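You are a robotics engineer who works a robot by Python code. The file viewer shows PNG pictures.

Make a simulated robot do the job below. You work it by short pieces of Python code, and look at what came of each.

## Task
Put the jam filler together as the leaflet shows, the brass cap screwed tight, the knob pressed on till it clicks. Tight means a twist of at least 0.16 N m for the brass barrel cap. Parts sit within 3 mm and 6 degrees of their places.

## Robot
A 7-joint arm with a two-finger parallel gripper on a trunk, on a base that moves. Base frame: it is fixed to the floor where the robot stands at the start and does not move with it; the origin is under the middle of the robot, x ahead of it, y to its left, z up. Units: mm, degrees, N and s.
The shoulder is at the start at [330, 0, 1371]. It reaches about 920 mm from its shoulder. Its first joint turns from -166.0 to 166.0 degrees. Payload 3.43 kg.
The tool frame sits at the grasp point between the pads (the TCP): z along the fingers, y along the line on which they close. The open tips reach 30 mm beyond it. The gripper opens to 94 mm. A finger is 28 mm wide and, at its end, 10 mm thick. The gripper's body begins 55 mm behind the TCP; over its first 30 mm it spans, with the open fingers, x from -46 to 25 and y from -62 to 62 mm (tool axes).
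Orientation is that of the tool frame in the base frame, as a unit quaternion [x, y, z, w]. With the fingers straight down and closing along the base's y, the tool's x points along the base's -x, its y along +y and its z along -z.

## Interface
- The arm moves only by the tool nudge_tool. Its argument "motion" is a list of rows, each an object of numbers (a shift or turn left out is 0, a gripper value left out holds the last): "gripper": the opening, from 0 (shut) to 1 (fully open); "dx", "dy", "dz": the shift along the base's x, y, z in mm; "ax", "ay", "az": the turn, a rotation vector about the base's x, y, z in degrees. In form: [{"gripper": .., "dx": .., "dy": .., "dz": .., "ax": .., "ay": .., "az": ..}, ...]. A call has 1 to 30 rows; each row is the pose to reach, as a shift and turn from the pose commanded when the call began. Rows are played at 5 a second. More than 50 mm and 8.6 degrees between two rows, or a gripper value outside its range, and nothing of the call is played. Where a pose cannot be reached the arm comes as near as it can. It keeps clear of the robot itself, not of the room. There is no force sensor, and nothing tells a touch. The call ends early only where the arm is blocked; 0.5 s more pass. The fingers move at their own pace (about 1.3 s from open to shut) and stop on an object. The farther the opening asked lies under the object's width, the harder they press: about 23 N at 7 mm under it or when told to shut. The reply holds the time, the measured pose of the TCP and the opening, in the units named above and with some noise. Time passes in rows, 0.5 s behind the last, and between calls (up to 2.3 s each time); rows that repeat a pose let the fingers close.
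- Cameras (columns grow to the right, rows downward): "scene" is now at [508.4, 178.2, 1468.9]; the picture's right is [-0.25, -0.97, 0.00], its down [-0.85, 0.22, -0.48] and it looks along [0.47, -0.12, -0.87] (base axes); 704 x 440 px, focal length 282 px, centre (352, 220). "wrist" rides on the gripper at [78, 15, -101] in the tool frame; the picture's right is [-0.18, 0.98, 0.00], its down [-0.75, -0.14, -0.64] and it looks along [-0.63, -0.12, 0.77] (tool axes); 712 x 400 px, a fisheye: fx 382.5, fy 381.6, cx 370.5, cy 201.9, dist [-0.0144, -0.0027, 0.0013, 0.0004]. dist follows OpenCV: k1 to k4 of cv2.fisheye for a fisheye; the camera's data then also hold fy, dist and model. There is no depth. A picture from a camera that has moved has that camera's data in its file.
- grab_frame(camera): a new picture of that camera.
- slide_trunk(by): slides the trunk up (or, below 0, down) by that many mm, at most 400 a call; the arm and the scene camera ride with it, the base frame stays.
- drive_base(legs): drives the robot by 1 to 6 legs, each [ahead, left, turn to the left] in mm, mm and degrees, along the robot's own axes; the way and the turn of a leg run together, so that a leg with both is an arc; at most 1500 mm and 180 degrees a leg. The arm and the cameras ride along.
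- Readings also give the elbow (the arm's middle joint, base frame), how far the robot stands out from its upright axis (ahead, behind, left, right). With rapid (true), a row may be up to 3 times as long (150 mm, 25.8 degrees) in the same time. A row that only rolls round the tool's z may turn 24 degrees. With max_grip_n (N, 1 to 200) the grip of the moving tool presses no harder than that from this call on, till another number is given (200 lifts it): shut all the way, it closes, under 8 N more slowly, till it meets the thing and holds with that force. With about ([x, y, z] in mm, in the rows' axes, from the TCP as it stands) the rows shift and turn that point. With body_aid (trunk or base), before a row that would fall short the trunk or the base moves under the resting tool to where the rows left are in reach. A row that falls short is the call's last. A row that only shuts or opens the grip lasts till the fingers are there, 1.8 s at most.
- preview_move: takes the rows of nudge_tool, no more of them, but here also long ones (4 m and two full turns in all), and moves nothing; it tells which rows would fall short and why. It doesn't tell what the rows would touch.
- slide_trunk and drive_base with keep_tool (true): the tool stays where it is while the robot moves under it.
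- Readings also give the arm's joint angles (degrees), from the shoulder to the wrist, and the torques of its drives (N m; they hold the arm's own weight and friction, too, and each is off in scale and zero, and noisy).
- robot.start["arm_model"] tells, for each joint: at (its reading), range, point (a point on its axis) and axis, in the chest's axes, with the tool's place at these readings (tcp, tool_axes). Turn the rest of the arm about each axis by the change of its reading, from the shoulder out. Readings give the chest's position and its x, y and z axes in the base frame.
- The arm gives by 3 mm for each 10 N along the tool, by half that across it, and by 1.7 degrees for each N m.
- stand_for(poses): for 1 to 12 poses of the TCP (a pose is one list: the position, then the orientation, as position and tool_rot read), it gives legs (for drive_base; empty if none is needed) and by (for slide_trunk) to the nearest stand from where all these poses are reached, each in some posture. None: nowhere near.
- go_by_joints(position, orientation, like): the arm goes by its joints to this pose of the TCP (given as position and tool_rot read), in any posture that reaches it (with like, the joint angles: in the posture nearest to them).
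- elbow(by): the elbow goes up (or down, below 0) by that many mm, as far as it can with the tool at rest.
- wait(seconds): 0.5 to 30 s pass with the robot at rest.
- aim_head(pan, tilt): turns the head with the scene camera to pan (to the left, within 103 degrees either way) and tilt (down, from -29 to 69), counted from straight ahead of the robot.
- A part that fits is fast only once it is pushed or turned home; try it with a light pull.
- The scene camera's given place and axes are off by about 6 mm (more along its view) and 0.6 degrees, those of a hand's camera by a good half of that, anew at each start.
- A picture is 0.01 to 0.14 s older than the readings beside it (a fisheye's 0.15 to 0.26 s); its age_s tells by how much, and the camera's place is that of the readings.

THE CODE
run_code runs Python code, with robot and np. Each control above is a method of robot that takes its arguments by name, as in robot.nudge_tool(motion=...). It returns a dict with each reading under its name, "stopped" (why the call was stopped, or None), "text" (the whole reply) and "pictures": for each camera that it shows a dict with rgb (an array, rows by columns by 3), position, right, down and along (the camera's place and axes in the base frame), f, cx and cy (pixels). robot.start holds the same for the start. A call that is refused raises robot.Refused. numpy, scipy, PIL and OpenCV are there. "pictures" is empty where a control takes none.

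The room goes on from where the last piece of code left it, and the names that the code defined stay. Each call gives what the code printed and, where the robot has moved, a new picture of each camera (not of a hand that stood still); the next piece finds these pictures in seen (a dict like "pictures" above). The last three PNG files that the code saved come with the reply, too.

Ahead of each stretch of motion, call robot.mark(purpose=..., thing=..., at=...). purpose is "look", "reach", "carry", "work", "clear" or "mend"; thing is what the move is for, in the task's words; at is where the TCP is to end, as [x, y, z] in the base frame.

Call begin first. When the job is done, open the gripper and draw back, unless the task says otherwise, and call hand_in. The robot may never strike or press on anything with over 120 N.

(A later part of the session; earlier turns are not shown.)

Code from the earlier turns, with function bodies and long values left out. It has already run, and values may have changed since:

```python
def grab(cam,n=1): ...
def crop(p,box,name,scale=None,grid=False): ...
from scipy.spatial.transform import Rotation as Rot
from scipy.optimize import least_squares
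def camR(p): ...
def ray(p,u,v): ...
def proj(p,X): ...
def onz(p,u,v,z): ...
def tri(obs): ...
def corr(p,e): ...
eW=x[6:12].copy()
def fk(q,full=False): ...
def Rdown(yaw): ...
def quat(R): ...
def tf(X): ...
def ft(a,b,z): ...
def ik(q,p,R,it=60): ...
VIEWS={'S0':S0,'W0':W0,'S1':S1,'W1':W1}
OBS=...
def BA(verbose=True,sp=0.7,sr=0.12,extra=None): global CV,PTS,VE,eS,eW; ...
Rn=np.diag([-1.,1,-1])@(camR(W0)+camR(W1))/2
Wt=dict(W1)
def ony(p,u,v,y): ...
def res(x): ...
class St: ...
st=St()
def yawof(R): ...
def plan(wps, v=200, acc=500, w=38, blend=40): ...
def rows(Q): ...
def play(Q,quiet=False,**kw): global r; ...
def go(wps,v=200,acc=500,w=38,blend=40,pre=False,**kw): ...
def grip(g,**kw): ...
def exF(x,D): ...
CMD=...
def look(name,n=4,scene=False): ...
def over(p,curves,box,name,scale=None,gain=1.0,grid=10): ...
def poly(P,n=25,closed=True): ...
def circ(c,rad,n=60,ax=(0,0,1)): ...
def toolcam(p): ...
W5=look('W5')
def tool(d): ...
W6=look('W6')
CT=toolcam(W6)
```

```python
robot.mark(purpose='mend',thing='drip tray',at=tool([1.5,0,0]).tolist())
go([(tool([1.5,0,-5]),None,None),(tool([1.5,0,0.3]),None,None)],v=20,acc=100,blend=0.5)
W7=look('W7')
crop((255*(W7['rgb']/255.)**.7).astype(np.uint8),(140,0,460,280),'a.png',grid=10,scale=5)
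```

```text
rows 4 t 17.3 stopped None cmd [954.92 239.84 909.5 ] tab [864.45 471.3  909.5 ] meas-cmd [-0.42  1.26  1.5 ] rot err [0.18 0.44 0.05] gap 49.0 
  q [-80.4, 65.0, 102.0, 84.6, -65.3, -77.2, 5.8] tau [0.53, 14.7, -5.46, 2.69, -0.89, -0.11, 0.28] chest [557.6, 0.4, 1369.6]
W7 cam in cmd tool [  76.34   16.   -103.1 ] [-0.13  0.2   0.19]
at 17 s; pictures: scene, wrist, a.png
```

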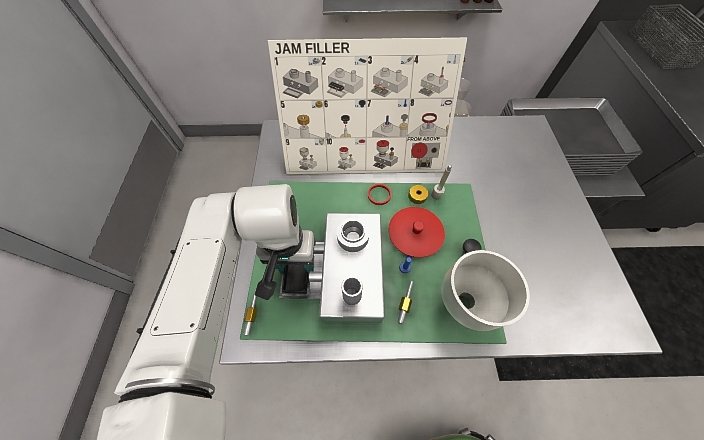

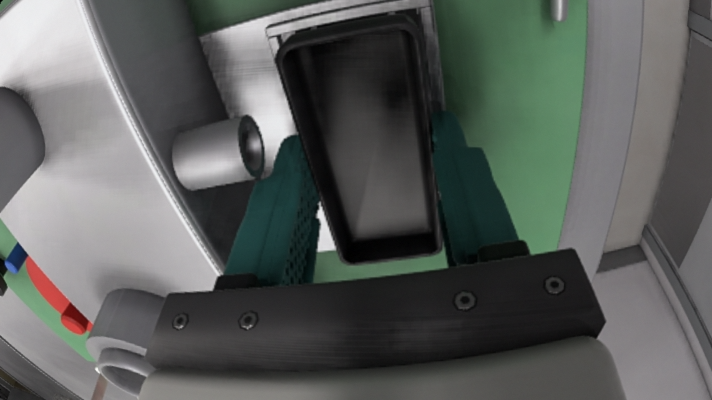

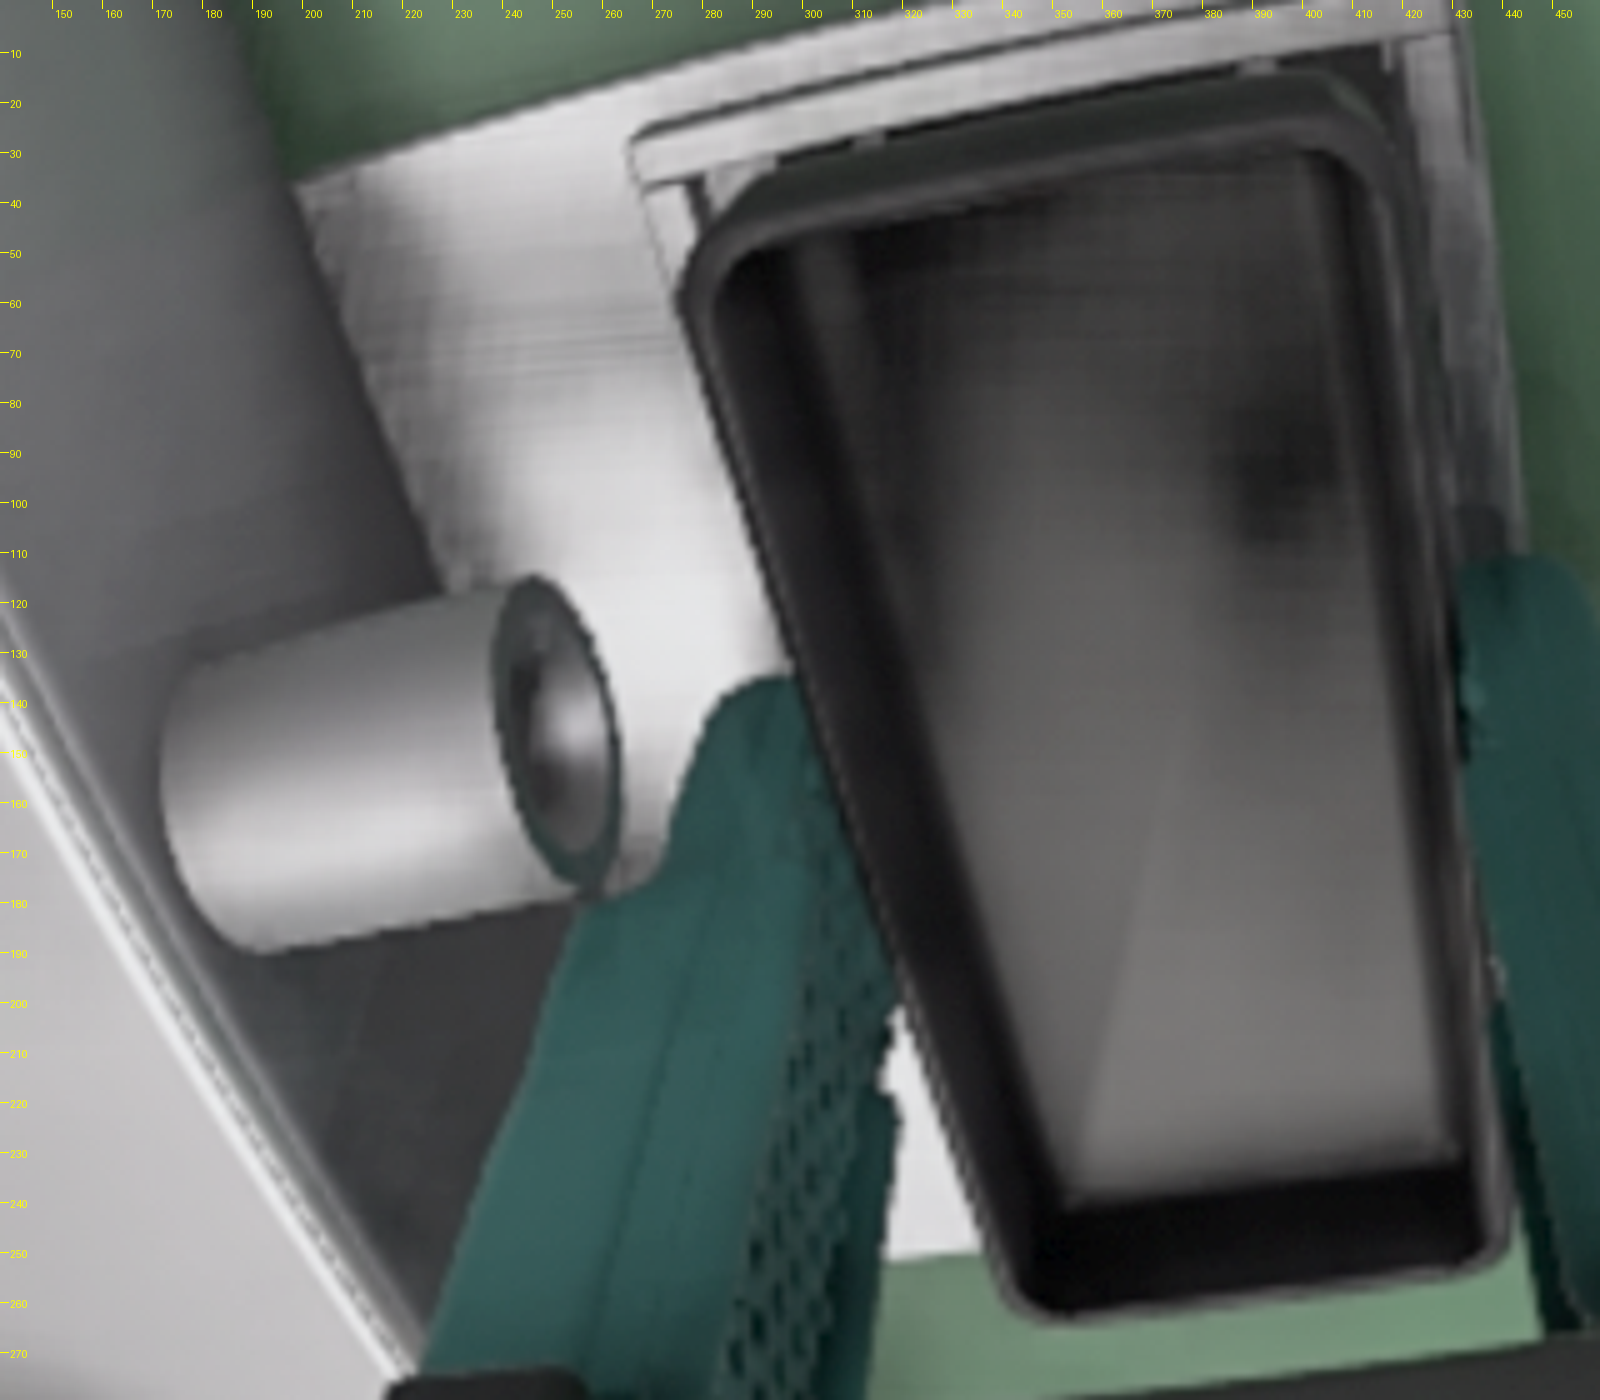

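```python
robot.mark(purpose='clear',thing='drip tray',at=tool([0,0,-40]).tolist())
grip(60/94)
robot.mark(purpose='reach',thing='left nozzle',at=ft(772,555,897).tolist())
go([(tool([0,0,-62]),None,None),(ft(768,555,950),-18.2,44/94)],v=160,blend=30)
W8=look('W8');S8=grab('scene',4)
crop(W8,(100,0,520,290),'a.png',grid=10,scale=4)
crop(S8,(230,200,390,350),'b.png',grid=10)
```

```text
rows 1 t 18.3 stopped None cmd [954.92 239.84 909.5 ] tab [864.45 471.3  909.5 ] meas-cmd [ 0.68 -0.04 -0.2 ] rot err [ 0.45 -0.06 -0.18] gap 60.4 
  q [-80.6, 64.8, 102.1, 84.9, -65.0, -76.8, 5.6] tau [0.23, 15.63, -5.11, 4.06, -0.87, 0.1, 0.01] chest [557.6, 0.4, 1369.5]
rows 8 t 20.8 stopped None cmd [882.5  345.03 950.  ] tab [768. 555. 950.] meas-cmd [-0.3  -0.83 -0.8 ] rot err [-0.21  0.15 -0.44] gap 48.3 
  q [-95.1, 70.5, 102.3, 86.5, -71.0, -77.3, 23.2] tau [0.6, 17.75, -7.22, 2.37, -0.82, 0.06, 0.12] chest [556.7, 0.7, 1370.9]
W8 cam in cmd tool [  78.44   16.39 -100.2 ] [ 0.16 -0.07  0.57]
at 21 s; pictures: scene, wrist, a.png, b.png
```

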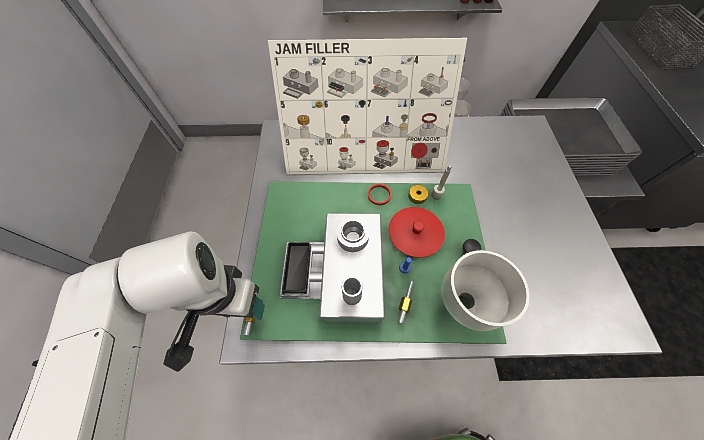

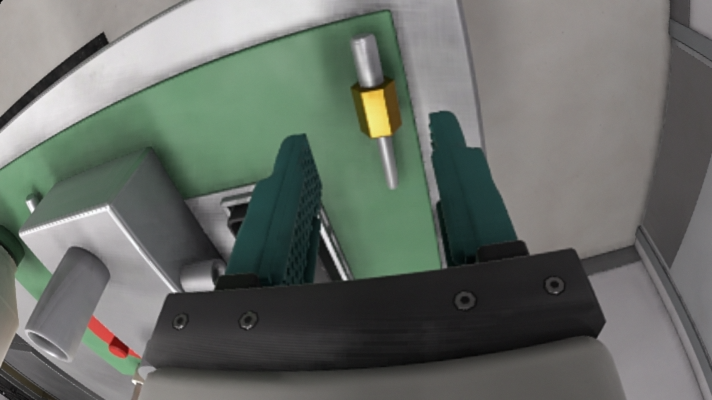

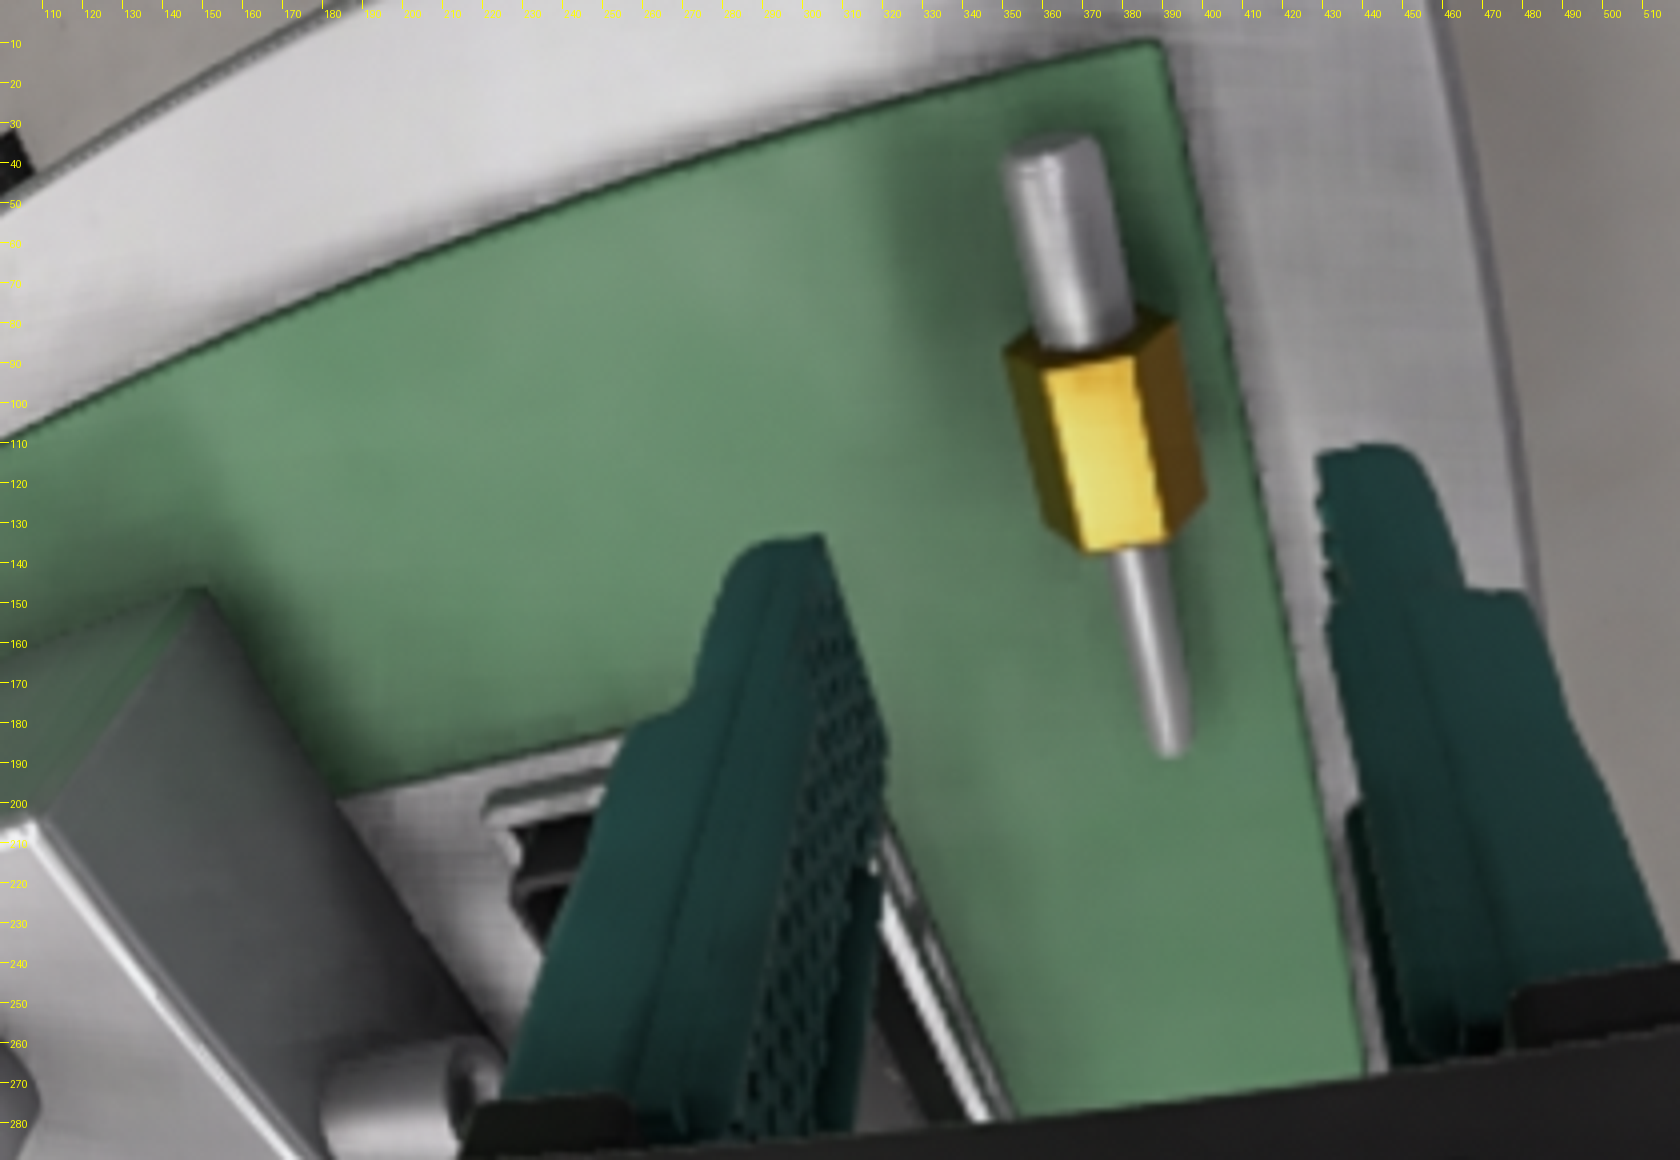

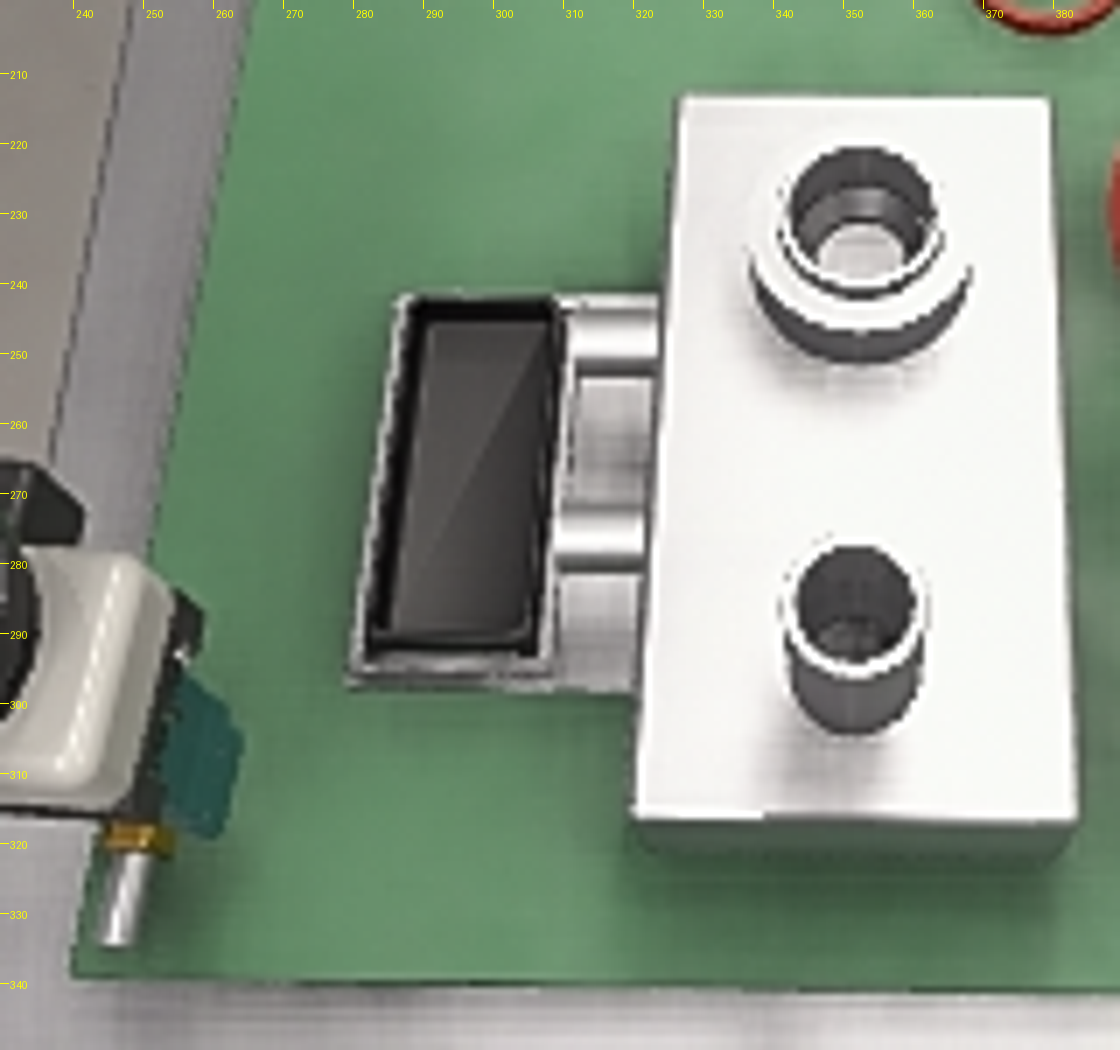

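```python
RAW={k:v for k,v in VIEWS.items()}
CONTACT={'W6','W7'}
def rebuild():
    ks=[k for k in CMD if k not in CONTACT]
    off=np.mean([CMD[k][1].T@(RAW[k]['position']-CMD[k][0]) for k in ks],0)
    Ro=Rot.from_matrix([CMD[k][1].T@camR(RAW[k]) for k in ks]).mean().as_matrix()
    for k,p in RAW.items():
        if k[0]!='W': continue
        Rt=camR(p)@Ro.T;pt=p['position']-Rt@off
        if k in ks:
            pt=.4*pt+.6*CMD[k][0];Rt=Rot.from_matrix([Rt,CMD[k][1]]).mean([.6,.4]).as_matrix()
        q=dict(p);q['position']=pt+Rt@Wt['position'];q['right'],q['down'],q['along']=(Rt@camR(Wt)).T;VIEWS[k]=q
    print('off',off,np.degrees(Rot.from_matrix(Ro@Rn.T).as_rotvec()))
def look(name,n=4):
    RAW[name]=grab('wrist',n);CMD[name]=(st.p.copy(),st.R.copy());p=RAW[name]
    print(name,'cam in cmd tool',st.R.T@(p['position']-st.p),np.degrees(Rot.from_matrix(st.R.T@camR(p)@Rn.T).as_rotvec()))
    rebuild()
    return p
rebuild()
OBS['W8']=dict(matNL=(388.75,9.75),bodyNL=(107,205),nozL=(392.3,186.5),nozLb=(362,36.5),frO=(220.5,200.5),plate=(184,199))
OBS['W5']=dict(port1=(251.7,131),frO=(264.7,24.8),plate=(203.5,32.3),nozL=(538.5,12.5))
OBS['W6']=dict(port1=(250.7,137.3),frO=(264.3,22),plate=(198,30.7))
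OBS['W7']=dict(port1=(250.8,145.5),frO=(264.7,28.5),plate=(198,36.3))
OBS['W1'].update(port1=(222.3,60.2),port2=(225.8,102.6))
OBS['W2'].update(port1=(346.7,42.5),port2=(350.2,100.8),frO=(352.6,5.3))
OBS['S1'].update(port1=(308.3,276.3),port2=(311.2,248.3))
OBS['S0'].update(port1=(290.5,186),port2=(293.4,166.1))
for v in('S0','S1','W2'):
    OBS[v].pop('frameFL',None);OBS[v].pop('frameNL',None)
BA(extra=exF,sp=.5,sr=.12)
crop(W5,(0,0,300,400),'a.png',grid=10)
crop(W8,(0,170,260,400),'b.png',grid=10)
crop(W8,(330,20,420,200),'c.png',grid=10,scale=7)
```

```text
off [  77.72   15.98 -101.24] [-0.05  0.12  0.3 ]
cost 52.477775656993785 362
eS [ 5.56  5.36  6.88 -0.53 -0.04  0.24] [1.78 1.63 1.23 0.15 0.15 0.13]
eW [-0.54 -2.13 -3.26 -0.01 -0.09  0.01] [0.52 0.68 0.79 0.11 0.1  0.09]
S0 [ 0.01  0.09 -0.34 -0.01  0.01  0.01] rms 0.25 []
W0 [-0.02  0.3   0.   -0.15 -0.05  0.03] rms 0.29 []
S1 [ 0.06 -0.02  0.37 -0.03 -0.01  0.  ] rms 0.24 []
W1 [ 0.1  -0.23 -0.33  0.13 -0.01  0.07] rms 0.27 []
W2 [-0.23 -0.19  0.53  0.12  0.05 -0.06] rms 0.35 []
W3 [-0.14  0.92 -0.4  -0.23 -0.03  0.07] rms 0.35 []
W4 [ 0.23 -0.46  0.3   0.08  0.05 -0.06] rms 0.32 []
W8 [-0.45  0.12  0.01 -0.05 -0.08 -0.01] rms 0.21 []
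W5 [ 0.61 -0.08  0.15 -0.02  0.05  0.06] rms 0.32 []
W6 [-0.02  0.22 -0.17  0.   -0.01  0.02] rms 0.24 []
W7 [ 0.09 -0.35 -0.09  0.04  0.02  0.04] rms 0.14 []
barrel [858.55 143.28 990.48] [795.33 353.68 990.48] [0.77 0.87 1.53]
bodyFL [1045.42  151.16  924.76] [974.28 408.1  924.76] [1.01 0.79 1.13]
bodyFR [1014.5    40.01  924.75] [972.17 292.74 924.75] [1.08 0.97 1.13]
bodyNL [836.74 208.86 924.75] [757.8  411.71 924.75] [0.72 0.81 1.12]
bodyNR [806.24  97.18 924.75] [756.23 295.95 924.75] [0.83 0.89 1.13]
boss [973.85 111.52 960.38] [914.91 351.8  960.38] [1.23 1.   1.81]
cap [1069.8   -80.54  884.62] [1055.89  189.88  884.62] [1.03 0.74 1.15]
frO [893.04 226.42 872.76] [807.91 442.8  872.76] [0.69 0.75 1.48]
knob [ 901.89 -137.19  893.56] [907.52  93.   893.56] [1.25 2.21 2.55]
leafL [1227.18  228.49  860.76] [1130.88  528.47  860.76] [2.7  0.96 2.85]
leafR [1127.11 -180.38  861.44] [1136.38  107.57  861.44] [1.71 1.11 1.76]
leafTR [1272.78 -214.12 1121.31] [1285.85  111.37 1121.31] [3.6  3.21 2.38]
lidknob [975.8  -40.18 901.69] [954.78 205.42 901.69] [1.22 1.35 1.86]
matFL [1209.59  273.74  865.44] [1102.52  567.88  865.44] [1.56 0.91 1.41]
matFR [1071.77 -227.03  865.44] [1094.48   48.56  865.44] [1.38 1.17 1.41]
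matNL [845.19 373.89 865.42] [724.66 573.6  865.42] [0.81 0.66 1.41]
matNR [ 708.34 -126.41  865.45] [717.43  54.97 865.45] [0.97 1.37 1.41]
nozL [933.23 329.8  877.35] [820.93 552.96 877.35] [0.8  0.61 1.23]
nozLb [849.   357.46 874.82] [732.45 558.65 874.82] [0.84 0.65 1.78]
nozR [867.54  11.48 877.76] [837.04 228.33 877.76] [0.93 1.15 1.8 ]
nozRb [794.02  61.62 875.83] [753.31 258.46 875.83] [0.91 1.1  1.95]
plate [880.91 198.39 867.49] [803.18 412.63 867.49] [0.68 1.02 1.67]
port1 [918.67 216.12 913.76] [835.29 439.25 913.76] [0.73 0.75 1.32]
port2 [975.29 200.13 914.43] [894.12 437.95 914.43] [1.15 0.77 1.97]
ring [1097.     10.84  873.55] [1059.34  285.16  873.55] [1.1  0.88 1.27]
rod [1059.54 -125.06  981.6 ] [1057.1   144.21  981.6 ] [1.53 1.6  1.69]
trayFL [1058.18 -170.15  884.73] [1067.07  100.21  884.73] [1.46 1.56 1.68]
trayFR [1042.08 -214.49  884.72] [1062.6    53.26  884.72] [1.48 1.66 1.68]
trayNL [ 959.72 -129.86  884.71] [961.66 114.57 884.71] [1.22 1.54 1.68]
trayNR [ 944.3  -175.02  884.72] [958.04  66.99 884.72] [1.21 1.63 1.68]
valve [900.97  13.45 917.51] [868.9  238.6  917.51] [0.97 1.14 1.68]
at 21 s; pictures: a.png, b.png, c.png
```

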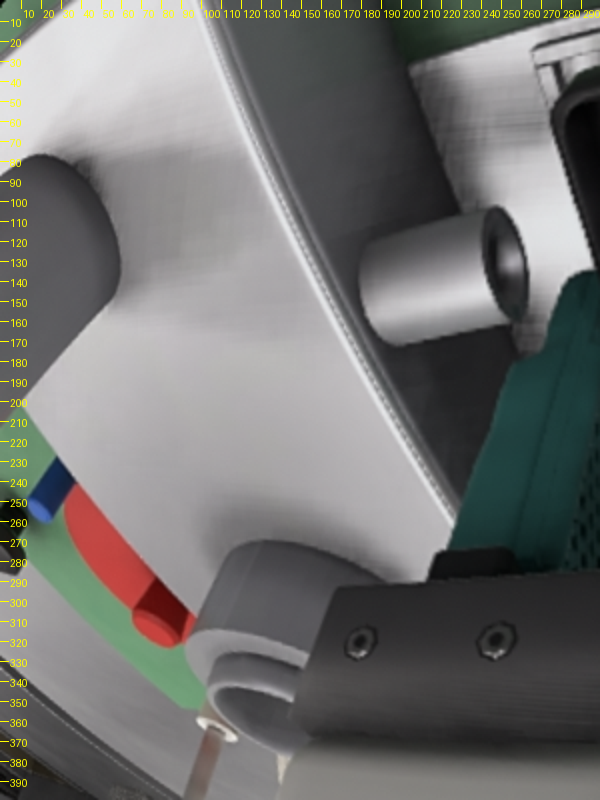

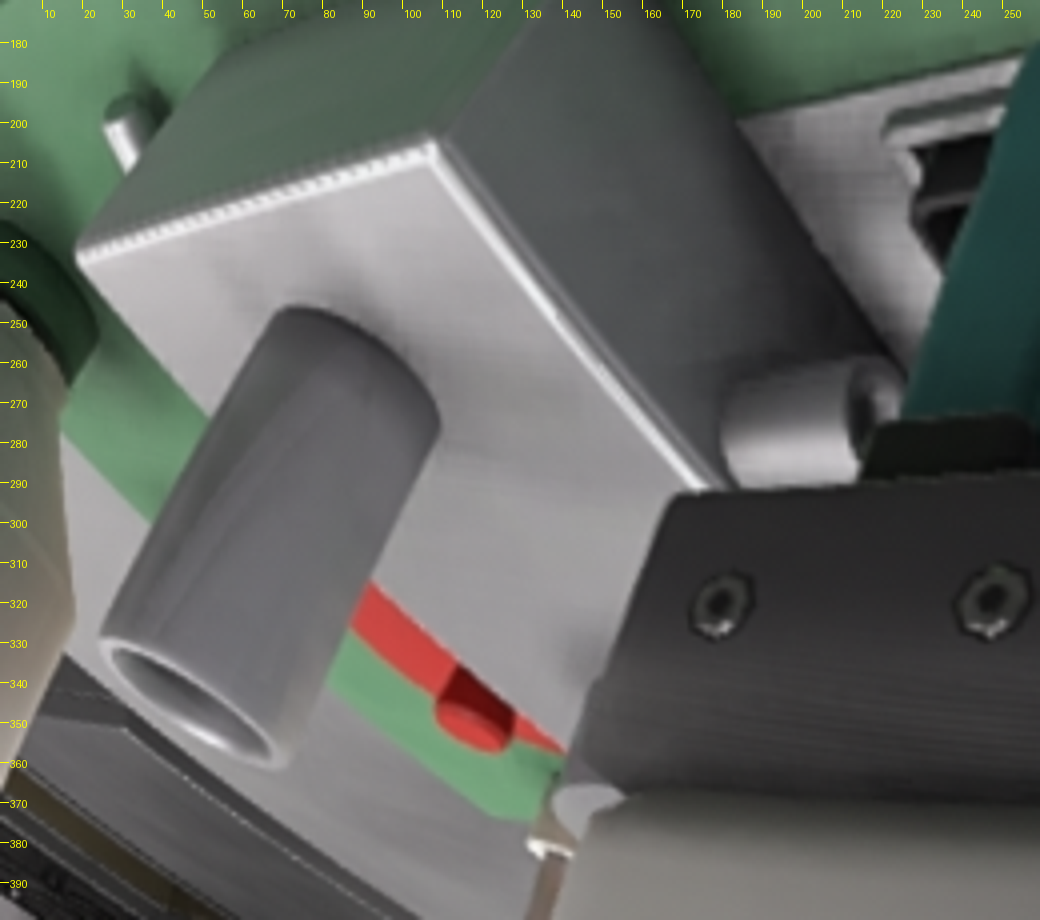

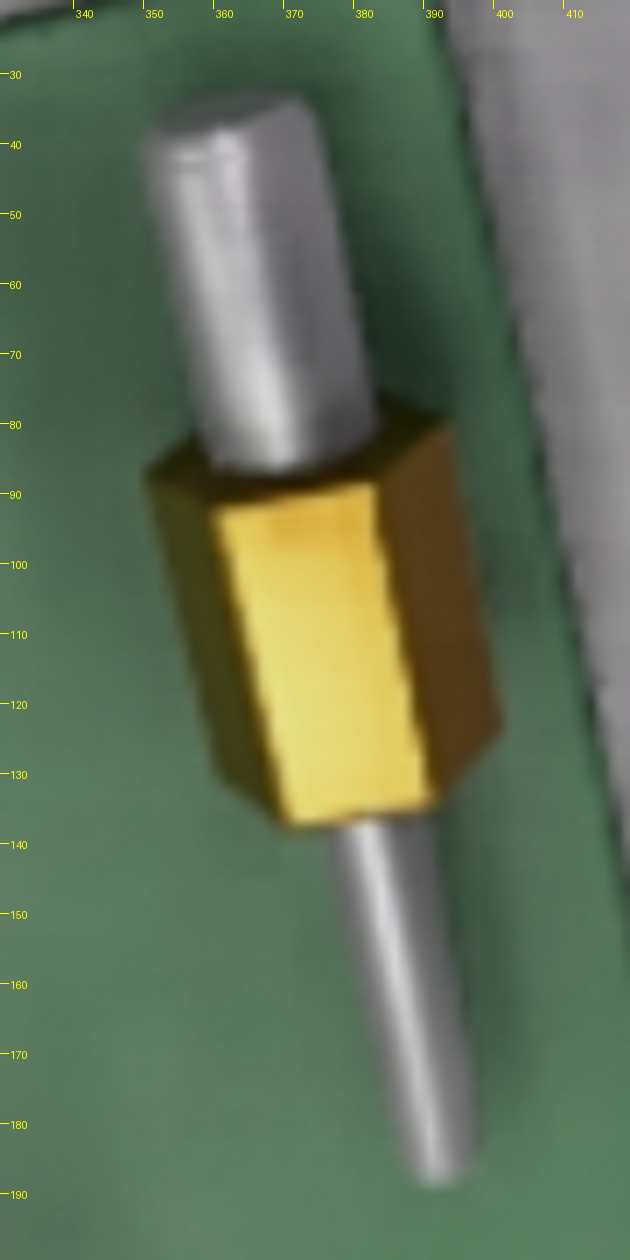

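```python
OBS['W8'].update(barrel=(47.2,345.2),bodyNR=(18,233.3),lidknob=(117.5,350.5),nozRb=(31,196.5),nozLb=(361.5,35.7))
OBS['W5'].update(valve=(19.5,253),lidknob=(78.5,313))
BA(verbose=False,extra=exF,sp=.5,sr=.12)
for k in('matNL','nozL','nozLb','port1','port2','barrel','boss','bodyNL','bodyNR','bodyFL','bodyFR','valve','lidknob','frO','plate'):print(k,tf(PTS[k]))
C=CV['W8']
hx=[(350,87),(360.1,92.5),(382.8,88.6),(393.3,79.5),(360.3,130),(370.2,137.5),(391.5,134.7),(401.5,123.7)]
def hexpts(x):
    a,b,z,yaw,Rr,Lh=x;e1=np.array([np.cos(np.radians(yaw)),np.sin(np.radians(yaw)),0]);e2=np.cross([0,0,1],e1);c=ft(a,b,z);o=[]
    for s in(-1,1):
        for t in(180,120,60,0): o.append(c+s*Lh/2*e1+Rr*(np.cos(np.radians(t))*e2+np.sin(np.radians(t))*np.array([0,0,1])))
    return np.array(o)
zm=PTS['matNL'][2]
s2=least_squares(lambda x:np.r_[(proj(C,hexpts(x))-hx).ravel(),(x[2]-zm-x[4]*.866)*5],[772,556,875,-18,10,24]);print(s2.x,s2.fun)
hz=s2.x[2]
for p in [(350.3,40),(374.7,36),(359,85),(383.3,81),(361.5,35.7),(376.7,138),(391,136),(385.5,180),(398,178)]:print(tf(onz(C,*p,hz)))
n2=ft(np.sin(np.radians(.95)),np.cos(np.radians(.95)),0)
over(CV['W7'],[circ(PTS['port1'],10.5,ax=n2),circ(PTS['port1'],7.5,ax=n2),circ(PTS['port1']-27*n2,10.5,ax=n2)],(160,100,290,200),'a.png',gain=1.4)
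over(CV['W5'],[circ(PTS['port1'],10.5,ax=n2),circ(PTS['port1'],7.5,ax=n2),circ(PTS['port1']-27*n2,10.5,ax=n2)],(160,90,290,190),'b.png',gain=1.4)
```

```text
cost 55.6221482047434 374
eS [ 5.45  5.24  6.67 -0.54 -0.04  0.23] [1.69 1.61 1.23 0.15 0.15 0.13]
eW [-0.52 -2.19 -3.28 -0.03 -0.1   0.03] [0.52 0.68 0.79 0.11 0.09 0.09]
S0 [ 0.01  0.09 -0.37 -0.01  0.01  0.02] rms 0.26 []
W0 [-0.02  0.28  0.02 -0.13 -0.04  0.03] rms 0.27 []
S1 [ 0.06 -0.02  0.41 -0.02 -0.01 -0.  ] rms 0.25 []
W1 [ 0.07 -0.25 -0.33  0.13  0.01  0.05] rms 0.28 []
W2 [-0.25 -0.21  0.56  0.13  0.07 -0.07] rms 0.36 []
W3 [-0.15  0.94 -0.4  -0.24 -0.03  0.07] rms 0.36 []
W4 [ 0.22 -0.44  0.32  0.08  0.04 -0.05] rms 0.33 []
W8 [-0.39  0.08  0.03 -0.06 -0.08  0.01] rms 0.22 []
W5 [ 0.68 -0.05  0.09 -0.02  0.    0.08] rms 0.32 []
W6 [-0.03  0.24 -0.18  0.   -0.02  0.02] rms 0.25 []
W7 [ 0.08 -0.33 -0.11  0.04  0.02  0.04] rms 0.14 []
matNL [724.72 573.7  865.15]
nozL [820.99 553.01 877.29]
nozLb [732.08 558.63 874.93]
port1 [835.25 439.27 913.83]
port2 [894.19 438.01 914.32]
barrel [795.19 353.91 991.11]
boss [915.03 351.85 960.27]
bodyNL [757.73 411.82 924.81]
bodyNR [756.25 295.94 924.83]
bodyFL [974.25 408.19 924.82]
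bodyFR [972.21 292.81 924.82]
valve [869.   238.43 916.99]
lidknob [956.02 204.76 900.05]
frO [807.9  442.8  872.73]
plate [803.16 412.6  867.44]
[769.95 556.12 874.62 -18.21  10.93  25.58] [-0.13 -0.08  0.03  0.03  0.12  0.05  0.11 -0.02 -0.06  0.28  0.11  0.14  0.13 -0.43 -0.35  0.04  0.  ]
[732.81 552.98 874.62]
[733.78 564.52 874.62]
[756.64 550.7  874.62]
[757.51 562.84 874.62]
[732.09 558.61 874.62]
[788.81 551.65 874.62]
[789.46 559.36 874.62]
[817.47 549.76 874.62]
[817.83 557.08 874.62]
at 21 s; pictures: a.png, b.png
```

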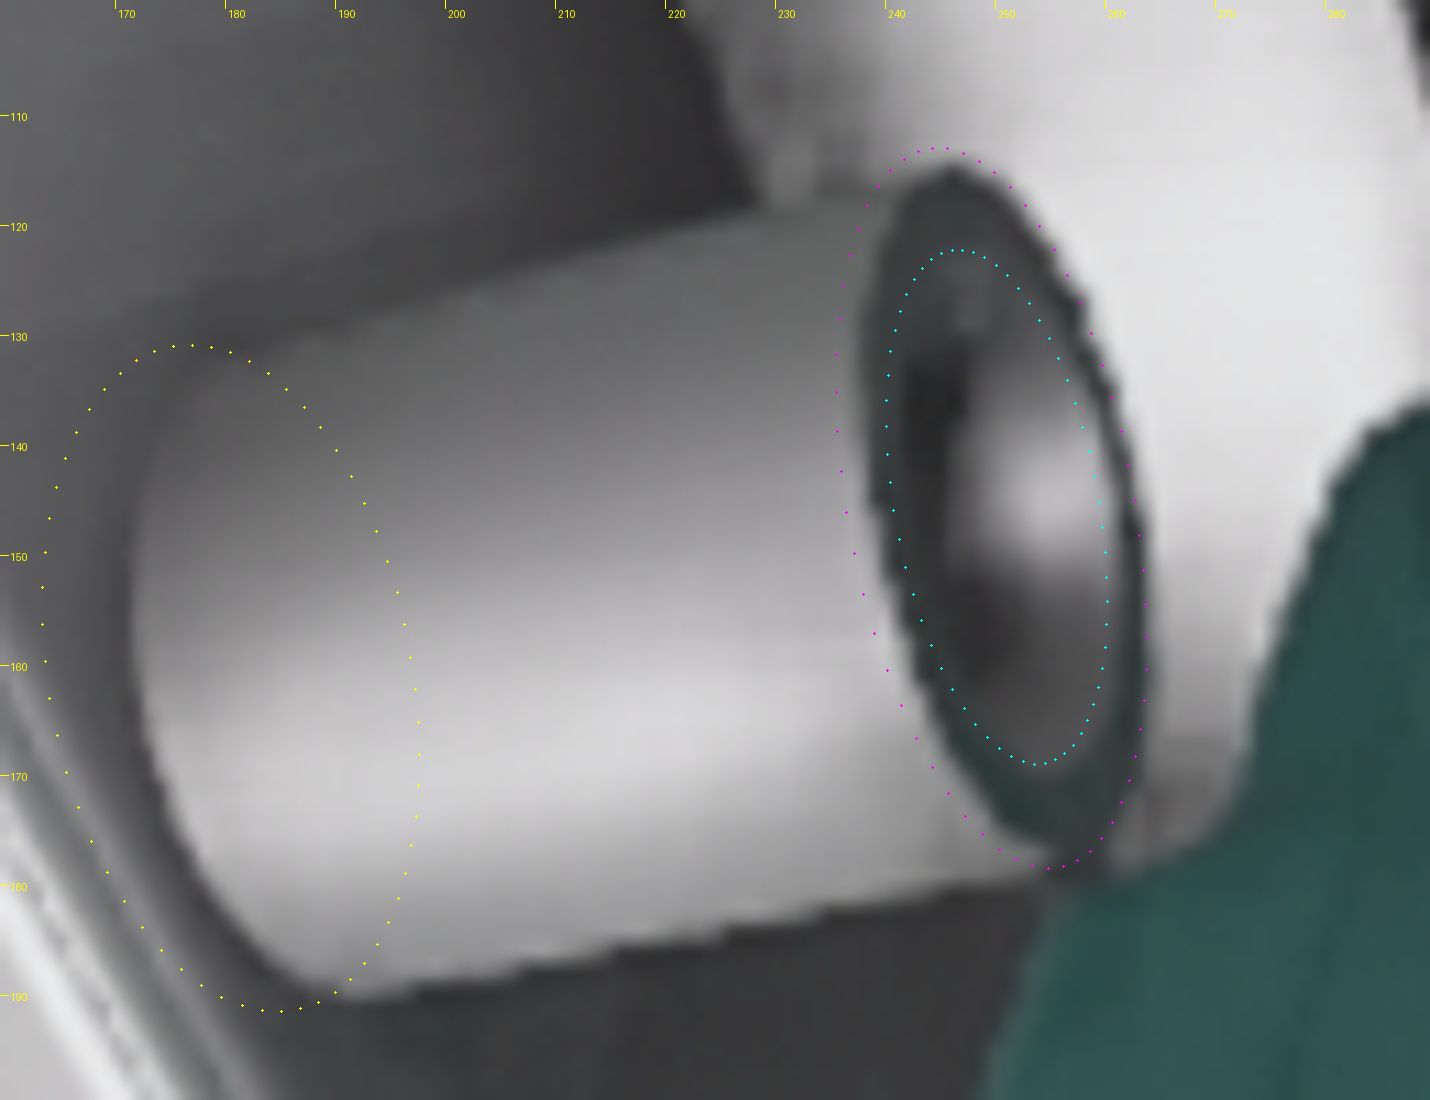

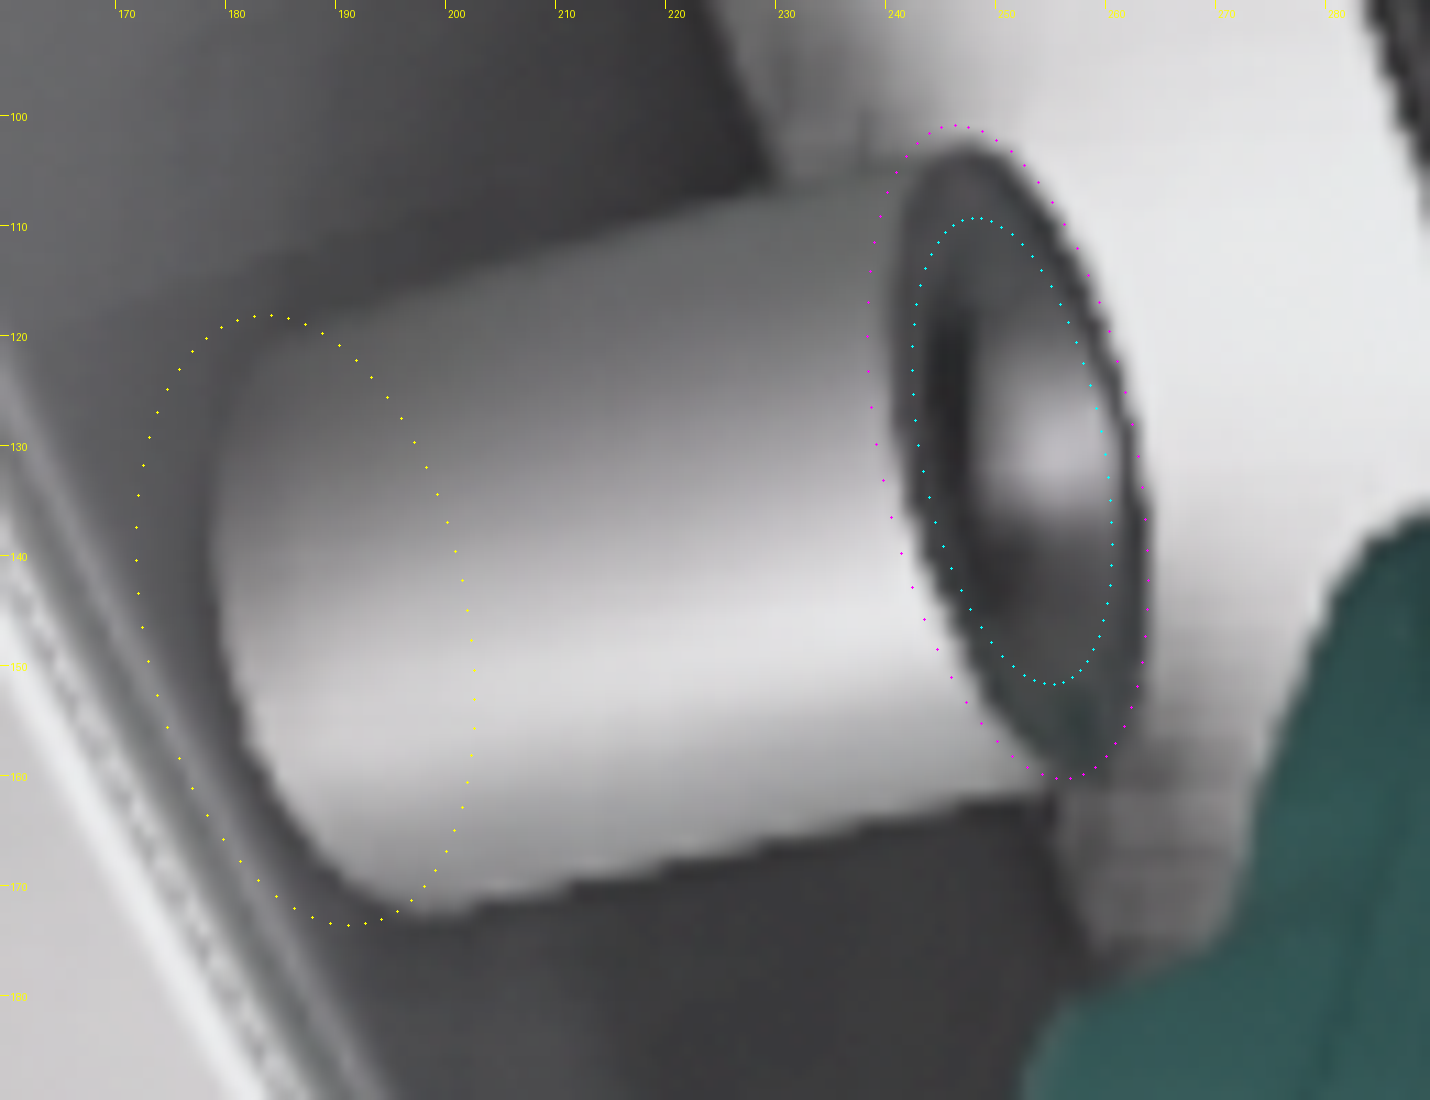

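```python
g=ft(769.95,556.12,897.9)+4*np.array([np.cos(np.radians(-18.2)),np.sin(np.radians(-18.2)),0])
go([(g+[0,0,25],-18.2,38/94),(g,None,None)],v=110,acc=300,blend=15)
grip(0)
W9=look('W9')
crop(W9,(260,0,480,290),'a.png',grid=10,scale=5)
```

```text
rows 5 t 22.7 stopped None cmd [888.47 344.38 897.9 ] tab [773.94 555.86 897.9 ] meas-cmd [ 0.13 -1.08  2.3 ] rot err [-0.11  0.02 -0.44] gap 37.5 
  q [-92.8, 66.4, 104.4, 80.0, -68.3, -72.9, 25.2] tau [-0.76, 15.12, -5.3, 2.05, -0.34, 0.13, 0.09] chest [557.1, 1.0, 1371.4]
rows 1 t 23.6 stopped None cmd [888.47 344.38 897.9 ] tab [773.94 555.86 897.9 ] meas-cmd [1.23 1.22 2.1 ] rot err [-0.02 -0.11 -0.44] gap 20.8 
  q [-92.8, 66.5, 104.3, 79.7, -68.3, -72.8, 25.4] tau [0.36, 14.16, -4.17, 3.19, -1.31, -0.19, 0.23] chest [557.2, 1.3, 1371.4]
W9 cam in cmd tool [  78.1    18.35 -103.9 ] [-0.09 -0.01  0.51]
off [  77.78   16.38 -101.68] [-0.05  0.1   0.34]
at 24 s; pictures: scene, wrist, a.png
```

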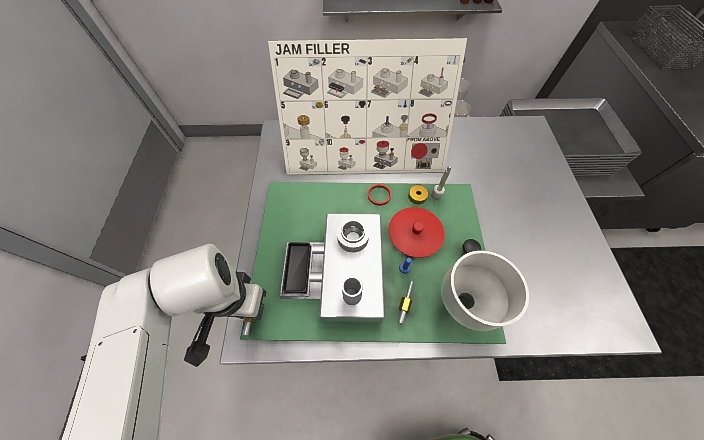

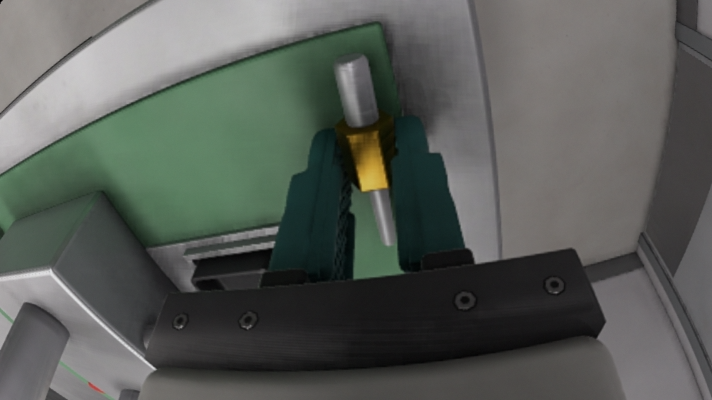

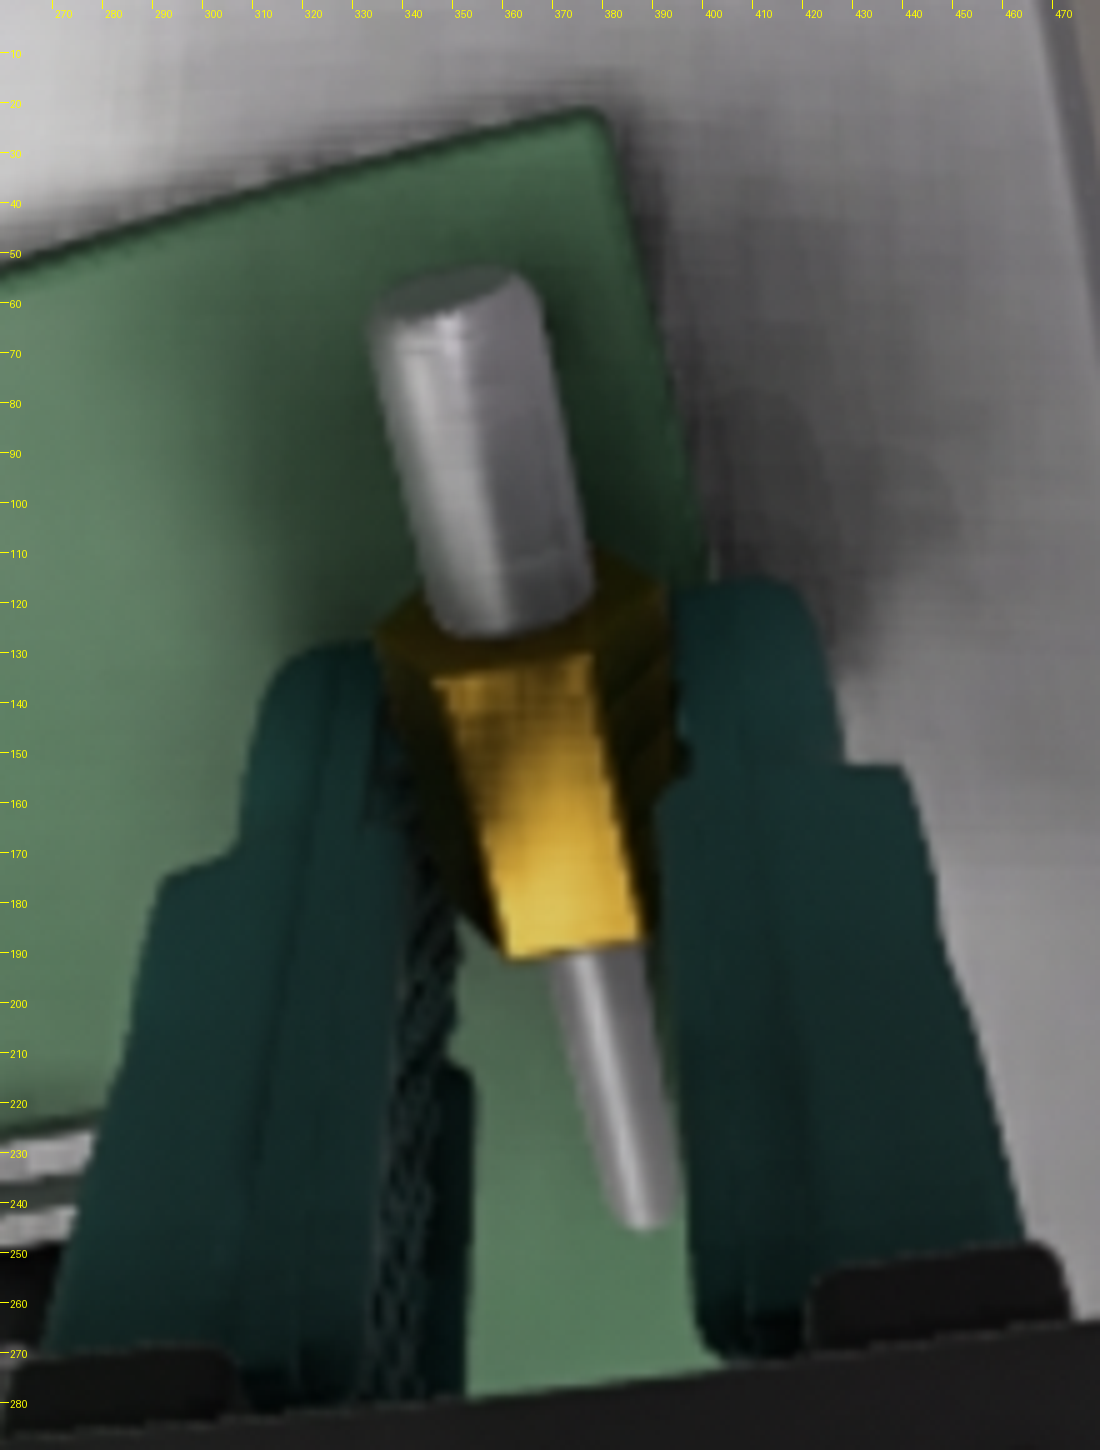

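```python
CONTACT.add('W9');rebuild()
CT=toolcam(W9)
for p in [(394,118),(333,128.5)]: print(onz(CT,*p,30))
for p,y in [((453.3,109),34.25),((281.3,137),-34.25),((299.7,187),-34.25)]: print(ony(CT,*p,y))
hx9=[(334.3,125.7),(346,135.3),(378,130),(393,118.5),(350.7,182),(361,191),(387.3,187.3)]
def hexT(x):
    cx,cy,cz,yaw,pit,rol,Rr,Lh=x;R=Rot.from_euler('zyx',[yaw,pit,rol],degrees=True).as_matrix();o=[]
    for s in(1,-1):
        for t in(180,120,60,0): o.append(np.array([cx,cy,cz])+R@np.array([s*Lh/2,Rr*np.cos(np.radians(t)),-Rr*np.sin(np.radians(t))]))
    return np.array(o)
s2=least_squares(lambda x:np.r_[(proj(CT,hexT(x)[:7])-hx9).ravel(),(x[6]-10.93)*20,x[4]/.5,(x[7]-25.58)*3],[4,0,23,0,0,0,10.9,25.6]);print(s2.x,s2.fun)
crop(W9,(0,170,300,400),'a.png',grid=10,scale=5)
over(CT,[poly([[13.4,10.4,30],[-13.4,10.4,30],[-13.4,20.4,30],[13.4,20.4,30]]),poly([[13.4,-10.4,30],[-13.4,-10.4,30],[-13.4,-20.4,30],[13.4,-20.4,30]]),hexT(s2.x)],(290,90,450,220),'b.png',gain=2)
```

```text
off [  77.72   15.98 -101.24] [-0.05  0.12  0.3 ]
[13.05 11.35 30.  ]
[ 12.88 -12.94  30.  ]
[14.79 34.25 27.1 ]
[ 13.87 -34.25  29.16]
[-12.18 -34.25  29.18]
[ 3.51 -0.07 24.9   0.07 -0.43 -1.48 10.92 25.72] [ 0.54  0.03  0.9   0.59 -0.76  1.34 -0.9  -1.54 -1.36 -2.57  0.16  0.86  1.37  1.02 -0.15 -0.87  0.42]
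at 24 s; pictures: a.png, b.png
```

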